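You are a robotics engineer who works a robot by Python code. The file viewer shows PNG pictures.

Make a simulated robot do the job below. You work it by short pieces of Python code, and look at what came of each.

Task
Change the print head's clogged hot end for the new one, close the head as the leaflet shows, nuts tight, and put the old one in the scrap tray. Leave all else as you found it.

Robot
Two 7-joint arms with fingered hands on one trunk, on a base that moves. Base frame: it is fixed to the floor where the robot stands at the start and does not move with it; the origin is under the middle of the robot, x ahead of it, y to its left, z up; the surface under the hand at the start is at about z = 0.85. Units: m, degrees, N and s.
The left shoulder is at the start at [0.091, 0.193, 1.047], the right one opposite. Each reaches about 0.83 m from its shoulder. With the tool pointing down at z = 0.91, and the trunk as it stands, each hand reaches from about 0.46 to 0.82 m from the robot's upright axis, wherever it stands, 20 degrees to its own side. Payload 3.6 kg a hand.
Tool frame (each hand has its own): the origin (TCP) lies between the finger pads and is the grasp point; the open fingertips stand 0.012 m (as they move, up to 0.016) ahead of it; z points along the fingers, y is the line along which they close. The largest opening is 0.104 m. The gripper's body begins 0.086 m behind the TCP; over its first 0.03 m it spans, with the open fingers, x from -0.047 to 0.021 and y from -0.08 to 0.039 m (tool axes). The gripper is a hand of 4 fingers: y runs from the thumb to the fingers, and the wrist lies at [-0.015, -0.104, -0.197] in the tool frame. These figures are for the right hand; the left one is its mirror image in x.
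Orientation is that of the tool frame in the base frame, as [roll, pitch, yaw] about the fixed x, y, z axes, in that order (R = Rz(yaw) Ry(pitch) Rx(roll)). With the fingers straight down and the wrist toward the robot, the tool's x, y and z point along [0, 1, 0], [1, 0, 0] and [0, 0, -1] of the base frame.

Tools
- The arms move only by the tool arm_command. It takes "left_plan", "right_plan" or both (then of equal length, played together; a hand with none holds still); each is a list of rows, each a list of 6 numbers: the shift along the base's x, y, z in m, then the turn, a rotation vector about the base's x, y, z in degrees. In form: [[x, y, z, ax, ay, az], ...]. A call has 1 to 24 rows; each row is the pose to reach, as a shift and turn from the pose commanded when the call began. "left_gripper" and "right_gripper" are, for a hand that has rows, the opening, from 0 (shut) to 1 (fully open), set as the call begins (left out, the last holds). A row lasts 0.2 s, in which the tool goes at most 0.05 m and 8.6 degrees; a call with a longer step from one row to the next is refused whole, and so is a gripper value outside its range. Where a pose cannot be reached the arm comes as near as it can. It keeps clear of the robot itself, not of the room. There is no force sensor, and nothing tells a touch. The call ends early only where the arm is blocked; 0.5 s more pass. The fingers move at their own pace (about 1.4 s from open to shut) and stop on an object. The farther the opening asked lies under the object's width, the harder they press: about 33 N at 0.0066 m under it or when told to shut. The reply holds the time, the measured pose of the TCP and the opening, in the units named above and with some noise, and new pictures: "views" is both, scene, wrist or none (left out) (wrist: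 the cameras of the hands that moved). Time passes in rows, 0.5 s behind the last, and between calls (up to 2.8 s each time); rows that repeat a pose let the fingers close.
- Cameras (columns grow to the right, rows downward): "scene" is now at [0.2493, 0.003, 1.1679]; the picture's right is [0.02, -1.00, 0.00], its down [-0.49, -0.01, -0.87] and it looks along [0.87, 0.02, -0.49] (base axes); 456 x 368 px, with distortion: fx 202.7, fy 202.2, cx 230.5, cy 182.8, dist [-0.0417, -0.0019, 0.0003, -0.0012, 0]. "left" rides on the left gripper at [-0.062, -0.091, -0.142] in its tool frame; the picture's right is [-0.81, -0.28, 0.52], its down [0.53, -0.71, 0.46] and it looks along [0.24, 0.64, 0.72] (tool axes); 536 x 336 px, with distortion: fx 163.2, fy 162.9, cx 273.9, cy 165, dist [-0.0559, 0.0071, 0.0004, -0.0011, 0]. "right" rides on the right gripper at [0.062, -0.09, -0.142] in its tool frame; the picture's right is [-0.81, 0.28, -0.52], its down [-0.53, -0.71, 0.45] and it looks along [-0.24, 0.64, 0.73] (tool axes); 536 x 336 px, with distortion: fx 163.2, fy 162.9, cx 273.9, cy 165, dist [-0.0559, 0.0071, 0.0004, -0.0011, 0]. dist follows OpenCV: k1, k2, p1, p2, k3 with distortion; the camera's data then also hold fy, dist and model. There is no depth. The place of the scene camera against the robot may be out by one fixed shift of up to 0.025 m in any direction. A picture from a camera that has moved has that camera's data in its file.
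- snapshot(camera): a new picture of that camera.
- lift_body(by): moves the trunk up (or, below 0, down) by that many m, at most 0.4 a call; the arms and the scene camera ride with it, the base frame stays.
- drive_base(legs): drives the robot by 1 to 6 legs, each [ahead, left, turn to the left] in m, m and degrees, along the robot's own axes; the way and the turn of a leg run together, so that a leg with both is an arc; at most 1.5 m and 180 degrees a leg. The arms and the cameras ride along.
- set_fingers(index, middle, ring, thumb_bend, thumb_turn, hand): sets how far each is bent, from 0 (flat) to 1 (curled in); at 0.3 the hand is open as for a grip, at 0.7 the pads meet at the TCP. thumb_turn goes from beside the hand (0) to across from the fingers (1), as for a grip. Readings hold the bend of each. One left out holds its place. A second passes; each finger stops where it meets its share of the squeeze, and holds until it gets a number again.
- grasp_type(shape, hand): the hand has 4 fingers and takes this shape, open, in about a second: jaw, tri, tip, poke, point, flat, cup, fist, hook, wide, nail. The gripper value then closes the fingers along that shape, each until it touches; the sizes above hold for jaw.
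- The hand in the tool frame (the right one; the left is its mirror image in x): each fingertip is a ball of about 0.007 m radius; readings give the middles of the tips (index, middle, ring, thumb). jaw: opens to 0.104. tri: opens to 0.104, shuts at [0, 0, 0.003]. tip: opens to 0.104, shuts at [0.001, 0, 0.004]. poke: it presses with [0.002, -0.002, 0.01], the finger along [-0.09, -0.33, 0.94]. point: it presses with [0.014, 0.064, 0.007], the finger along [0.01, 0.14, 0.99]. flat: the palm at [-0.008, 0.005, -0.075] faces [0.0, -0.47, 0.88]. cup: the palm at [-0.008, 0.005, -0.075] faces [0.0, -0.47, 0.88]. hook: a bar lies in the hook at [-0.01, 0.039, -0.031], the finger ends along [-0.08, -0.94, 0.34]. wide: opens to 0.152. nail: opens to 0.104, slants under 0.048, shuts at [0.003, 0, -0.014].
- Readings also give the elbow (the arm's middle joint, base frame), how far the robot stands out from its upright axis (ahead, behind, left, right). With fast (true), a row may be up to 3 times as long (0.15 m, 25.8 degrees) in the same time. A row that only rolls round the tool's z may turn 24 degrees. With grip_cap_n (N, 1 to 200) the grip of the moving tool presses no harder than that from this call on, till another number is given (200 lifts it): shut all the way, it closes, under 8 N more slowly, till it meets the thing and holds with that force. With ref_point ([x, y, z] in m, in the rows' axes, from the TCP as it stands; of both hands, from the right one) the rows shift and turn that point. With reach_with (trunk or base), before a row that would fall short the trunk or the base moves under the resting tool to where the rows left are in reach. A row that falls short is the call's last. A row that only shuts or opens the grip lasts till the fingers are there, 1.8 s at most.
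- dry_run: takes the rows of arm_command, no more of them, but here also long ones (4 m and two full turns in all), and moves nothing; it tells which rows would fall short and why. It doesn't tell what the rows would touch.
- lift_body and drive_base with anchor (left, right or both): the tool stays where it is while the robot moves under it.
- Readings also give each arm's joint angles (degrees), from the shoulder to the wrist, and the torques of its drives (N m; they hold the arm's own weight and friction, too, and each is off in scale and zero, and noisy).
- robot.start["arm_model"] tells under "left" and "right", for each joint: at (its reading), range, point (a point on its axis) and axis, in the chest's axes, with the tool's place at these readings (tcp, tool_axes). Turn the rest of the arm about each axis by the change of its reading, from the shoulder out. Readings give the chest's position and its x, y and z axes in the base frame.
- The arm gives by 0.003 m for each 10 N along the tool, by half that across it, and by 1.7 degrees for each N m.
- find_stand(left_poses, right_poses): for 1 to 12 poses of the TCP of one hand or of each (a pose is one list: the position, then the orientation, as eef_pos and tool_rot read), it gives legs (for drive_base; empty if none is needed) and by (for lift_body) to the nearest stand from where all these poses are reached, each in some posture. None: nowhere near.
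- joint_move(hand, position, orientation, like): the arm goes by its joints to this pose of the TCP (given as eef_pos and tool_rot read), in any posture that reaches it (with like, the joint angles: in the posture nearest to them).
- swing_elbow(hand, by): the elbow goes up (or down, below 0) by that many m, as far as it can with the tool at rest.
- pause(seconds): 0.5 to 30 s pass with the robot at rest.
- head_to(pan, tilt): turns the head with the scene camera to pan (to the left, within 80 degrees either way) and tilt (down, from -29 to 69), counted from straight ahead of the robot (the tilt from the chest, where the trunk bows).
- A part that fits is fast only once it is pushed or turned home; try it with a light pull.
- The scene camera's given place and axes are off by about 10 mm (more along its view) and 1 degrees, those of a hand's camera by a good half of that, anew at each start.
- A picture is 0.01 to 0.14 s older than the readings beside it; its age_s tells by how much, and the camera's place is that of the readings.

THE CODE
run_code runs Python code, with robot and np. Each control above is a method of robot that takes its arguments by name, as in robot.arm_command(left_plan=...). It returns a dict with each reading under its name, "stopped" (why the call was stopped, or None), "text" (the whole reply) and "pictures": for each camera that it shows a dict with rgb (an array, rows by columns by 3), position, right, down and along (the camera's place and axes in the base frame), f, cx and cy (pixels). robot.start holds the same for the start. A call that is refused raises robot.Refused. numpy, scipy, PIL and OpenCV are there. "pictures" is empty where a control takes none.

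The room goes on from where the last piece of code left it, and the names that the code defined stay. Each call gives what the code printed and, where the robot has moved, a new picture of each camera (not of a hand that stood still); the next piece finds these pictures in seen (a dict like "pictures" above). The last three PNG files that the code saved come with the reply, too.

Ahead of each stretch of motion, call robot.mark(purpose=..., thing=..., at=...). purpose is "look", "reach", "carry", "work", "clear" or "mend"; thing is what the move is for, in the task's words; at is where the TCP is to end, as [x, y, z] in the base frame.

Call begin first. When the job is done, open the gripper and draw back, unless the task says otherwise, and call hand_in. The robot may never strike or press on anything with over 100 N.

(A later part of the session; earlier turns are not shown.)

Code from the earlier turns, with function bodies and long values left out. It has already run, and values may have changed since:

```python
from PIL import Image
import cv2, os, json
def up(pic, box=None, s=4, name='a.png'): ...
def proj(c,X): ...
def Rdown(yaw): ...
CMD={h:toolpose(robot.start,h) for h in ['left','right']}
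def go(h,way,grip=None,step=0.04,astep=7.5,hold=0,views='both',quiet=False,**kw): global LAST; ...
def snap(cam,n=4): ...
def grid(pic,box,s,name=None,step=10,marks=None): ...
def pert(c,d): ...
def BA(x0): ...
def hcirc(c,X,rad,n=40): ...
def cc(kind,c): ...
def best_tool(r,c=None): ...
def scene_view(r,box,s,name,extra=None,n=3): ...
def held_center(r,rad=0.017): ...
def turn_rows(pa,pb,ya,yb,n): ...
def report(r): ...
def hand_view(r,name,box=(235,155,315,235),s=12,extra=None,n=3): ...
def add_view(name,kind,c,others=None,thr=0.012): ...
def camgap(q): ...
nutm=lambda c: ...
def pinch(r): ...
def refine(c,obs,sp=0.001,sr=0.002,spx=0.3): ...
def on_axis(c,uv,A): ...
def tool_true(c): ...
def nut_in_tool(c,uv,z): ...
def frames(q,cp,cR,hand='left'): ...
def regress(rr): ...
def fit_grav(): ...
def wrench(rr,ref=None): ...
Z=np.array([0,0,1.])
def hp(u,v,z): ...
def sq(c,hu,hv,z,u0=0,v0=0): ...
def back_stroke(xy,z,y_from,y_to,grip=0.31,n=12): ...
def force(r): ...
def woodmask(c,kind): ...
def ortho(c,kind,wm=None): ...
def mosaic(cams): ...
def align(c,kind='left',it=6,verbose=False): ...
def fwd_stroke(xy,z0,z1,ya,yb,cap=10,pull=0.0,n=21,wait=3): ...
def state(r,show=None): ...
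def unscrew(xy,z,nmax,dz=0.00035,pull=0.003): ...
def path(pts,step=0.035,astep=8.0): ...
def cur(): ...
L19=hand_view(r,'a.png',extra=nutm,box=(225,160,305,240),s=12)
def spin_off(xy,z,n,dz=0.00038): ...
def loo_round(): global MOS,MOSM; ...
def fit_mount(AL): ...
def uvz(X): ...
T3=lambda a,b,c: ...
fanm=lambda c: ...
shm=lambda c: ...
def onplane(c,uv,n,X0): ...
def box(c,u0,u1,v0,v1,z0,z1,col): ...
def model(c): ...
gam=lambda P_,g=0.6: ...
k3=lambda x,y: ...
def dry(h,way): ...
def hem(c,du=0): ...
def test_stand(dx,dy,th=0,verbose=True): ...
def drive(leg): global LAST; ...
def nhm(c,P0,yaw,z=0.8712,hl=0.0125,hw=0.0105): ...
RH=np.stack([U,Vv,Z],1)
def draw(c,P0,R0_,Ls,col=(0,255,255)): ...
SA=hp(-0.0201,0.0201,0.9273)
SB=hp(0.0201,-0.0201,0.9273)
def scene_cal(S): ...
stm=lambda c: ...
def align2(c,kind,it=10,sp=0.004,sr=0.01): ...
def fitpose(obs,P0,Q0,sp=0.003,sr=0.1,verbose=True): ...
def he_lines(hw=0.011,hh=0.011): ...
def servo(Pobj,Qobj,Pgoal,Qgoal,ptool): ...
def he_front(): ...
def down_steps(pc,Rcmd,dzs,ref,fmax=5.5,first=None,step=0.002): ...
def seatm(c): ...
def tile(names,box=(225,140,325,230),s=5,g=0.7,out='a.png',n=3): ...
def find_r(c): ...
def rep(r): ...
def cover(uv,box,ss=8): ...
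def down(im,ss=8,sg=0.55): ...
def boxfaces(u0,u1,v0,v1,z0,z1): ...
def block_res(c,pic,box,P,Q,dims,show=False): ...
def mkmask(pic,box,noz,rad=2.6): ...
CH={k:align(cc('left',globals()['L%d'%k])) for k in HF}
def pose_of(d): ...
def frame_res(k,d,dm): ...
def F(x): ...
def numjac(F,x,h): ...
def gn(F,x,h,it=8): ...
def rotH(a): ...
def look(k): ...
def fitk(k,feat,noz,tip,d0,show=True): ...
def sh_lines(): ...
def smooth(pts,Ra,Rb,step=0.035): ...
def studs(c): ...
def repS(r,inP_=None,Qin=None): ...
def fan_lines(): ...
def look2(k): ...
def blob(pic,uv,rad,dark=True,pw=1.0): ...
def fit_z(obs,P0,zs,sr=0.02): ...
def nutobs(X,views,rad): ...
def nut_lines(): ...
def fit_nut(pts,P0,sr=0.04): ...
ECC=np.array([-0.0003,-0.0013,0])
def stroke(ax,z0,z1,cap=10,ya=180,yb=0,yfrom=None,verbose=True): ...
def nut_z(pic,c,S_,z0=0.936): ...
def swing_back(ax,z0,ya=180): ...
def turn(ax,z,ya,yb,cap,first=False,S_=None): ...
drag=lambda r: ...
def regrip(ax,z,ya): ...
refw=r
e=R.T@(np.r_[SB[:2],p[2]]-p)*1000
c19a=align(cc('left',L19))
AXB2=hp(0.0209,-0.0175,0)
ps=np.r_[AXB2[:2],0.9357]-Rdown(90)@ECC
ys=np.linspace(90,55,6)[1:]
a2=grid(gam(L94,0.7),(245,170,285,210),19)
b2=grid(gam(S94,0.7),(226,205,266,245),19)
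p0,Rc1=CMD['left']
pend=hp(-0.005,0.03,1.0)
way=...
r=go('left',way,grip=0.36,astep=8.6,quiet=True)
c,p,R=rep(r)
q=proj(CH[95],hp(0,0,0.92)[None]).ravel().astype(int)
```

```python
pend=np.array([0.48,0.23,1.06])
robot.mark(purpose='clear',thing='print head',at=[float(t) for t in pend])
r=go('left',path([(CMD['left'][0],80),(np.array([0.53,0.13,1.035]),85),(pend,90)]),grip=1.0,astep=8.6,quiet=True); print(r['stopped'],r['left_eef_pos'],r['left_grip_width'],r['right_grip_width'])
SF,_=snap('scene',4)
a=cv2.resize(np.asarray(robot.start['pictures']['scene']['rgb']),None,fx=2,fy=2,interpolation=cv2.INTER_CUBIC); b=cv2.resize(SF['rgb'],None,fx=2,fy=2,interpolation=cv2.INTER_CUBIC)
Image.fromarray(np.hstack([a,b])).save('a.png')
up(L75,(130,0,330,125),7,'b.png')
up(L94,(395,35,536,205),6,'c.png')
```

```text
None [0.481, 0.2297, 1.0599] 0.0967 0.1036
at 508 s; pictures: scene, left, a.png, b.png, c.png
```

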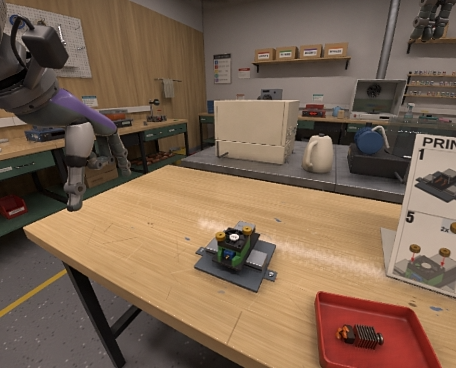

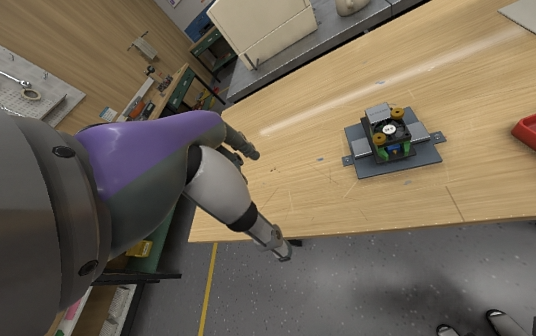

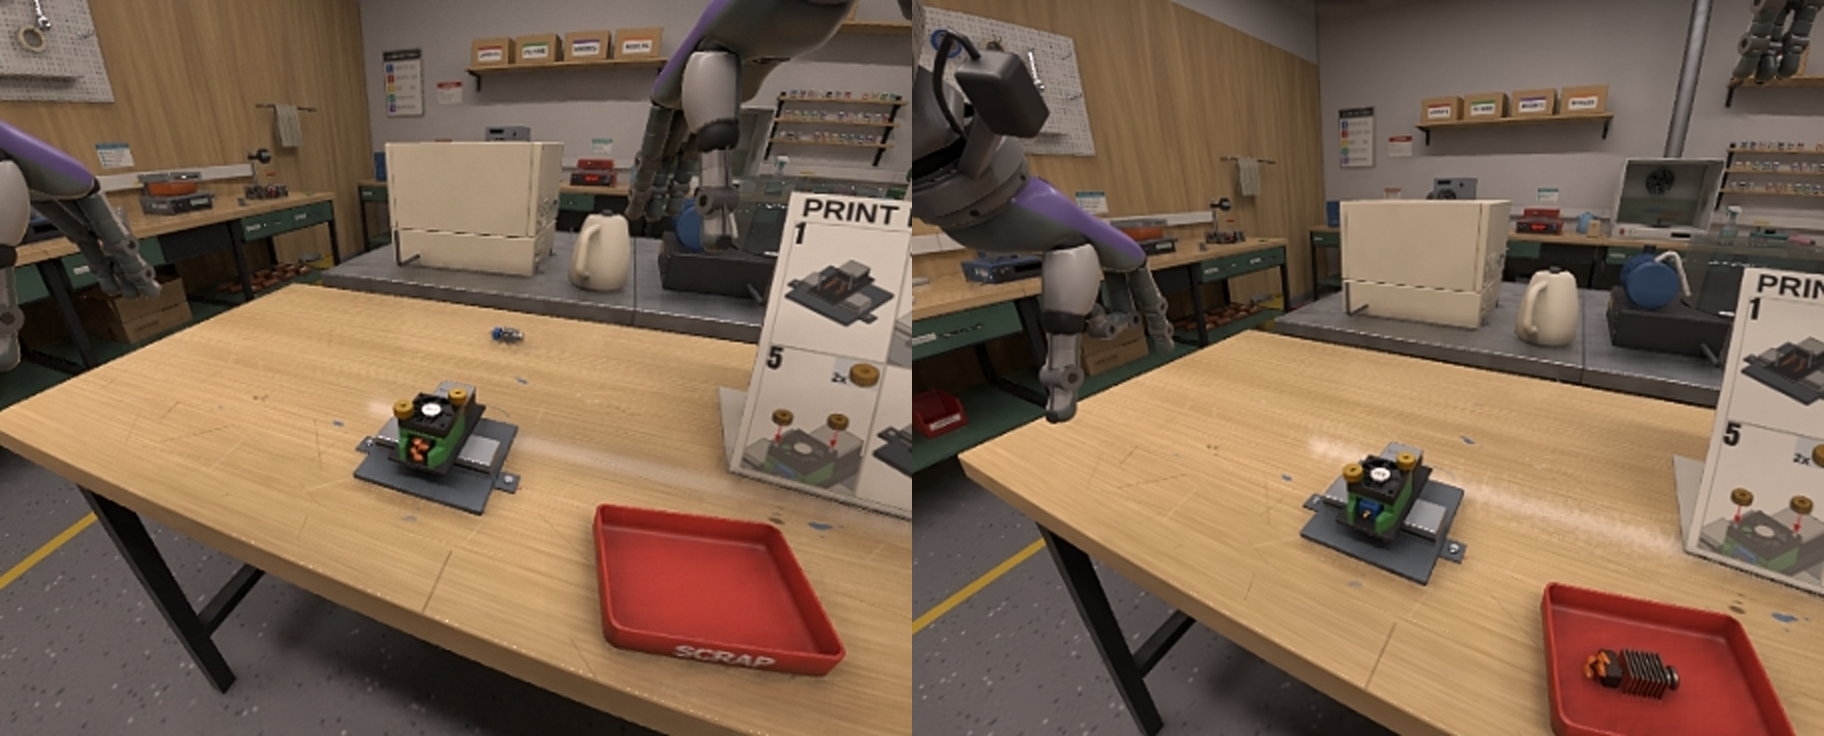

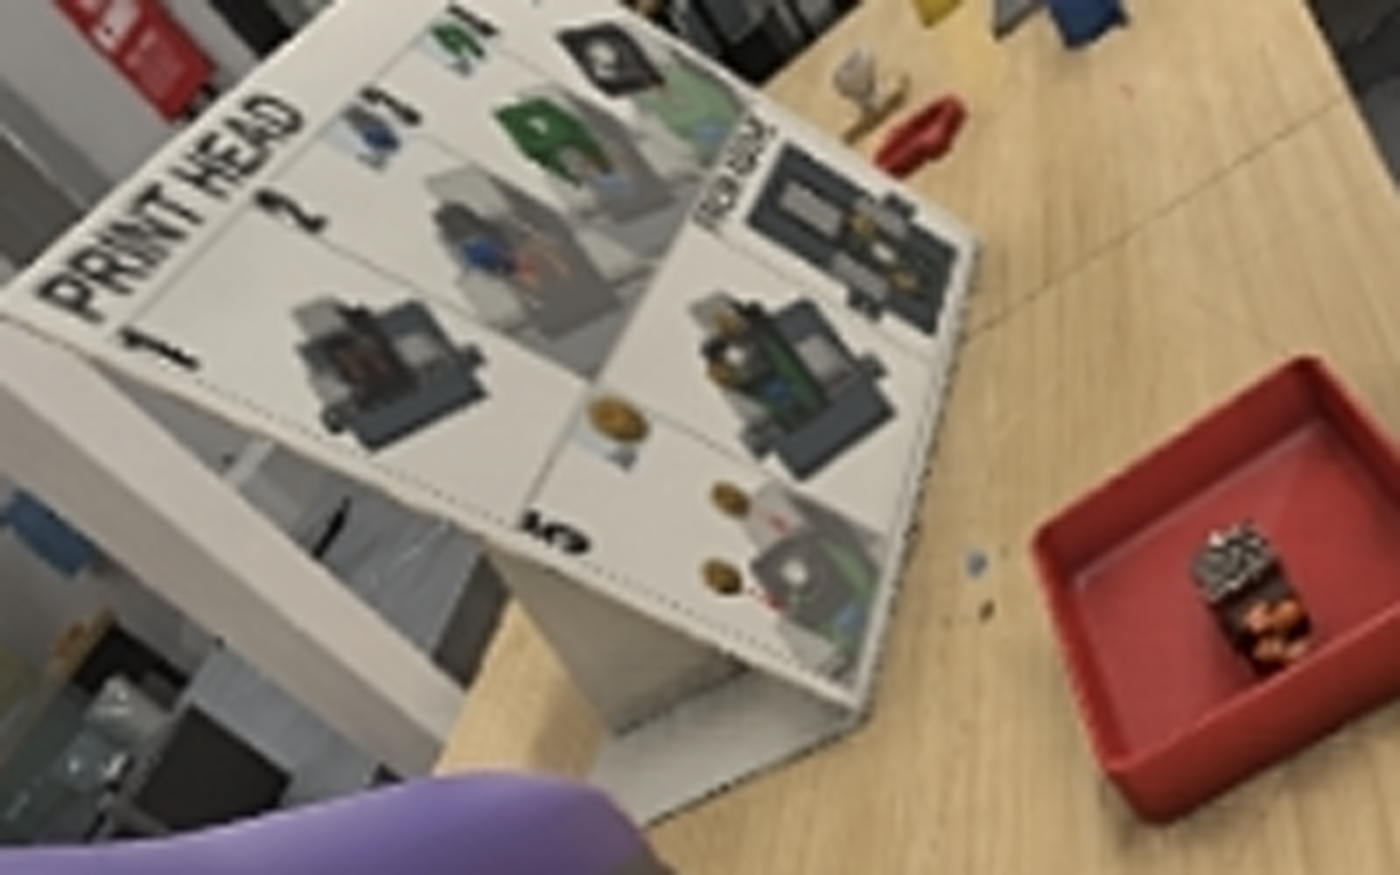

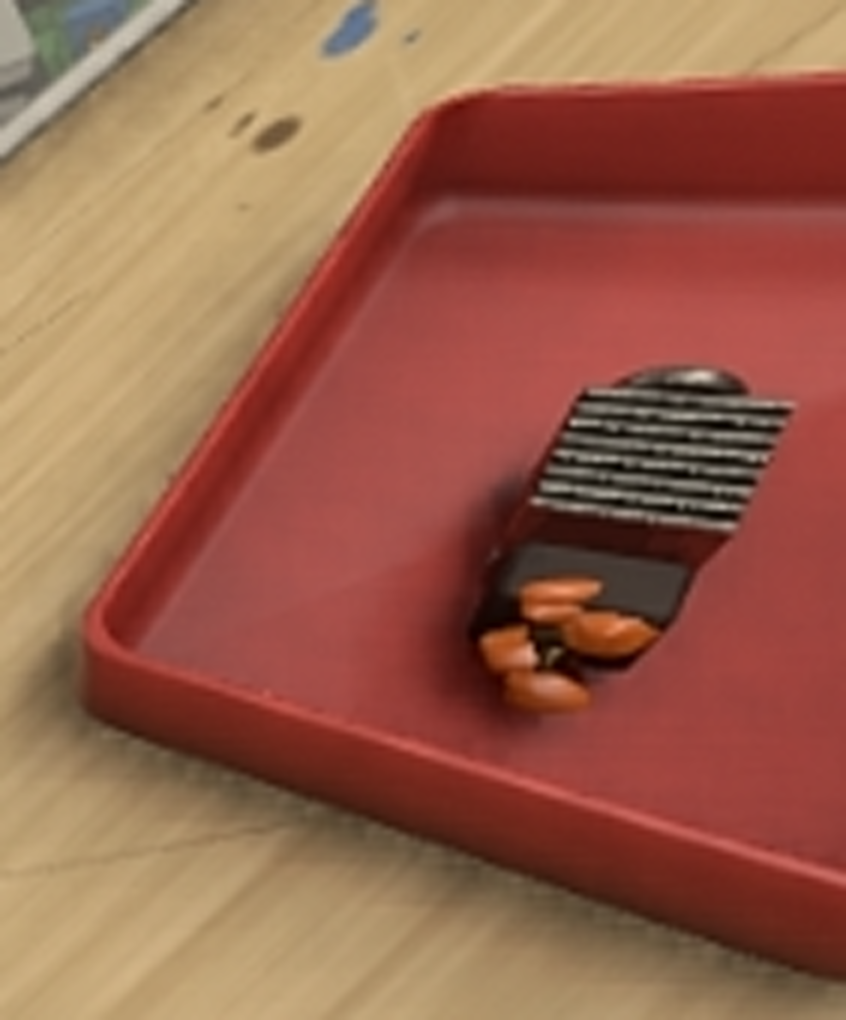

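Request:
hand_in()

```text
Handed in.
```

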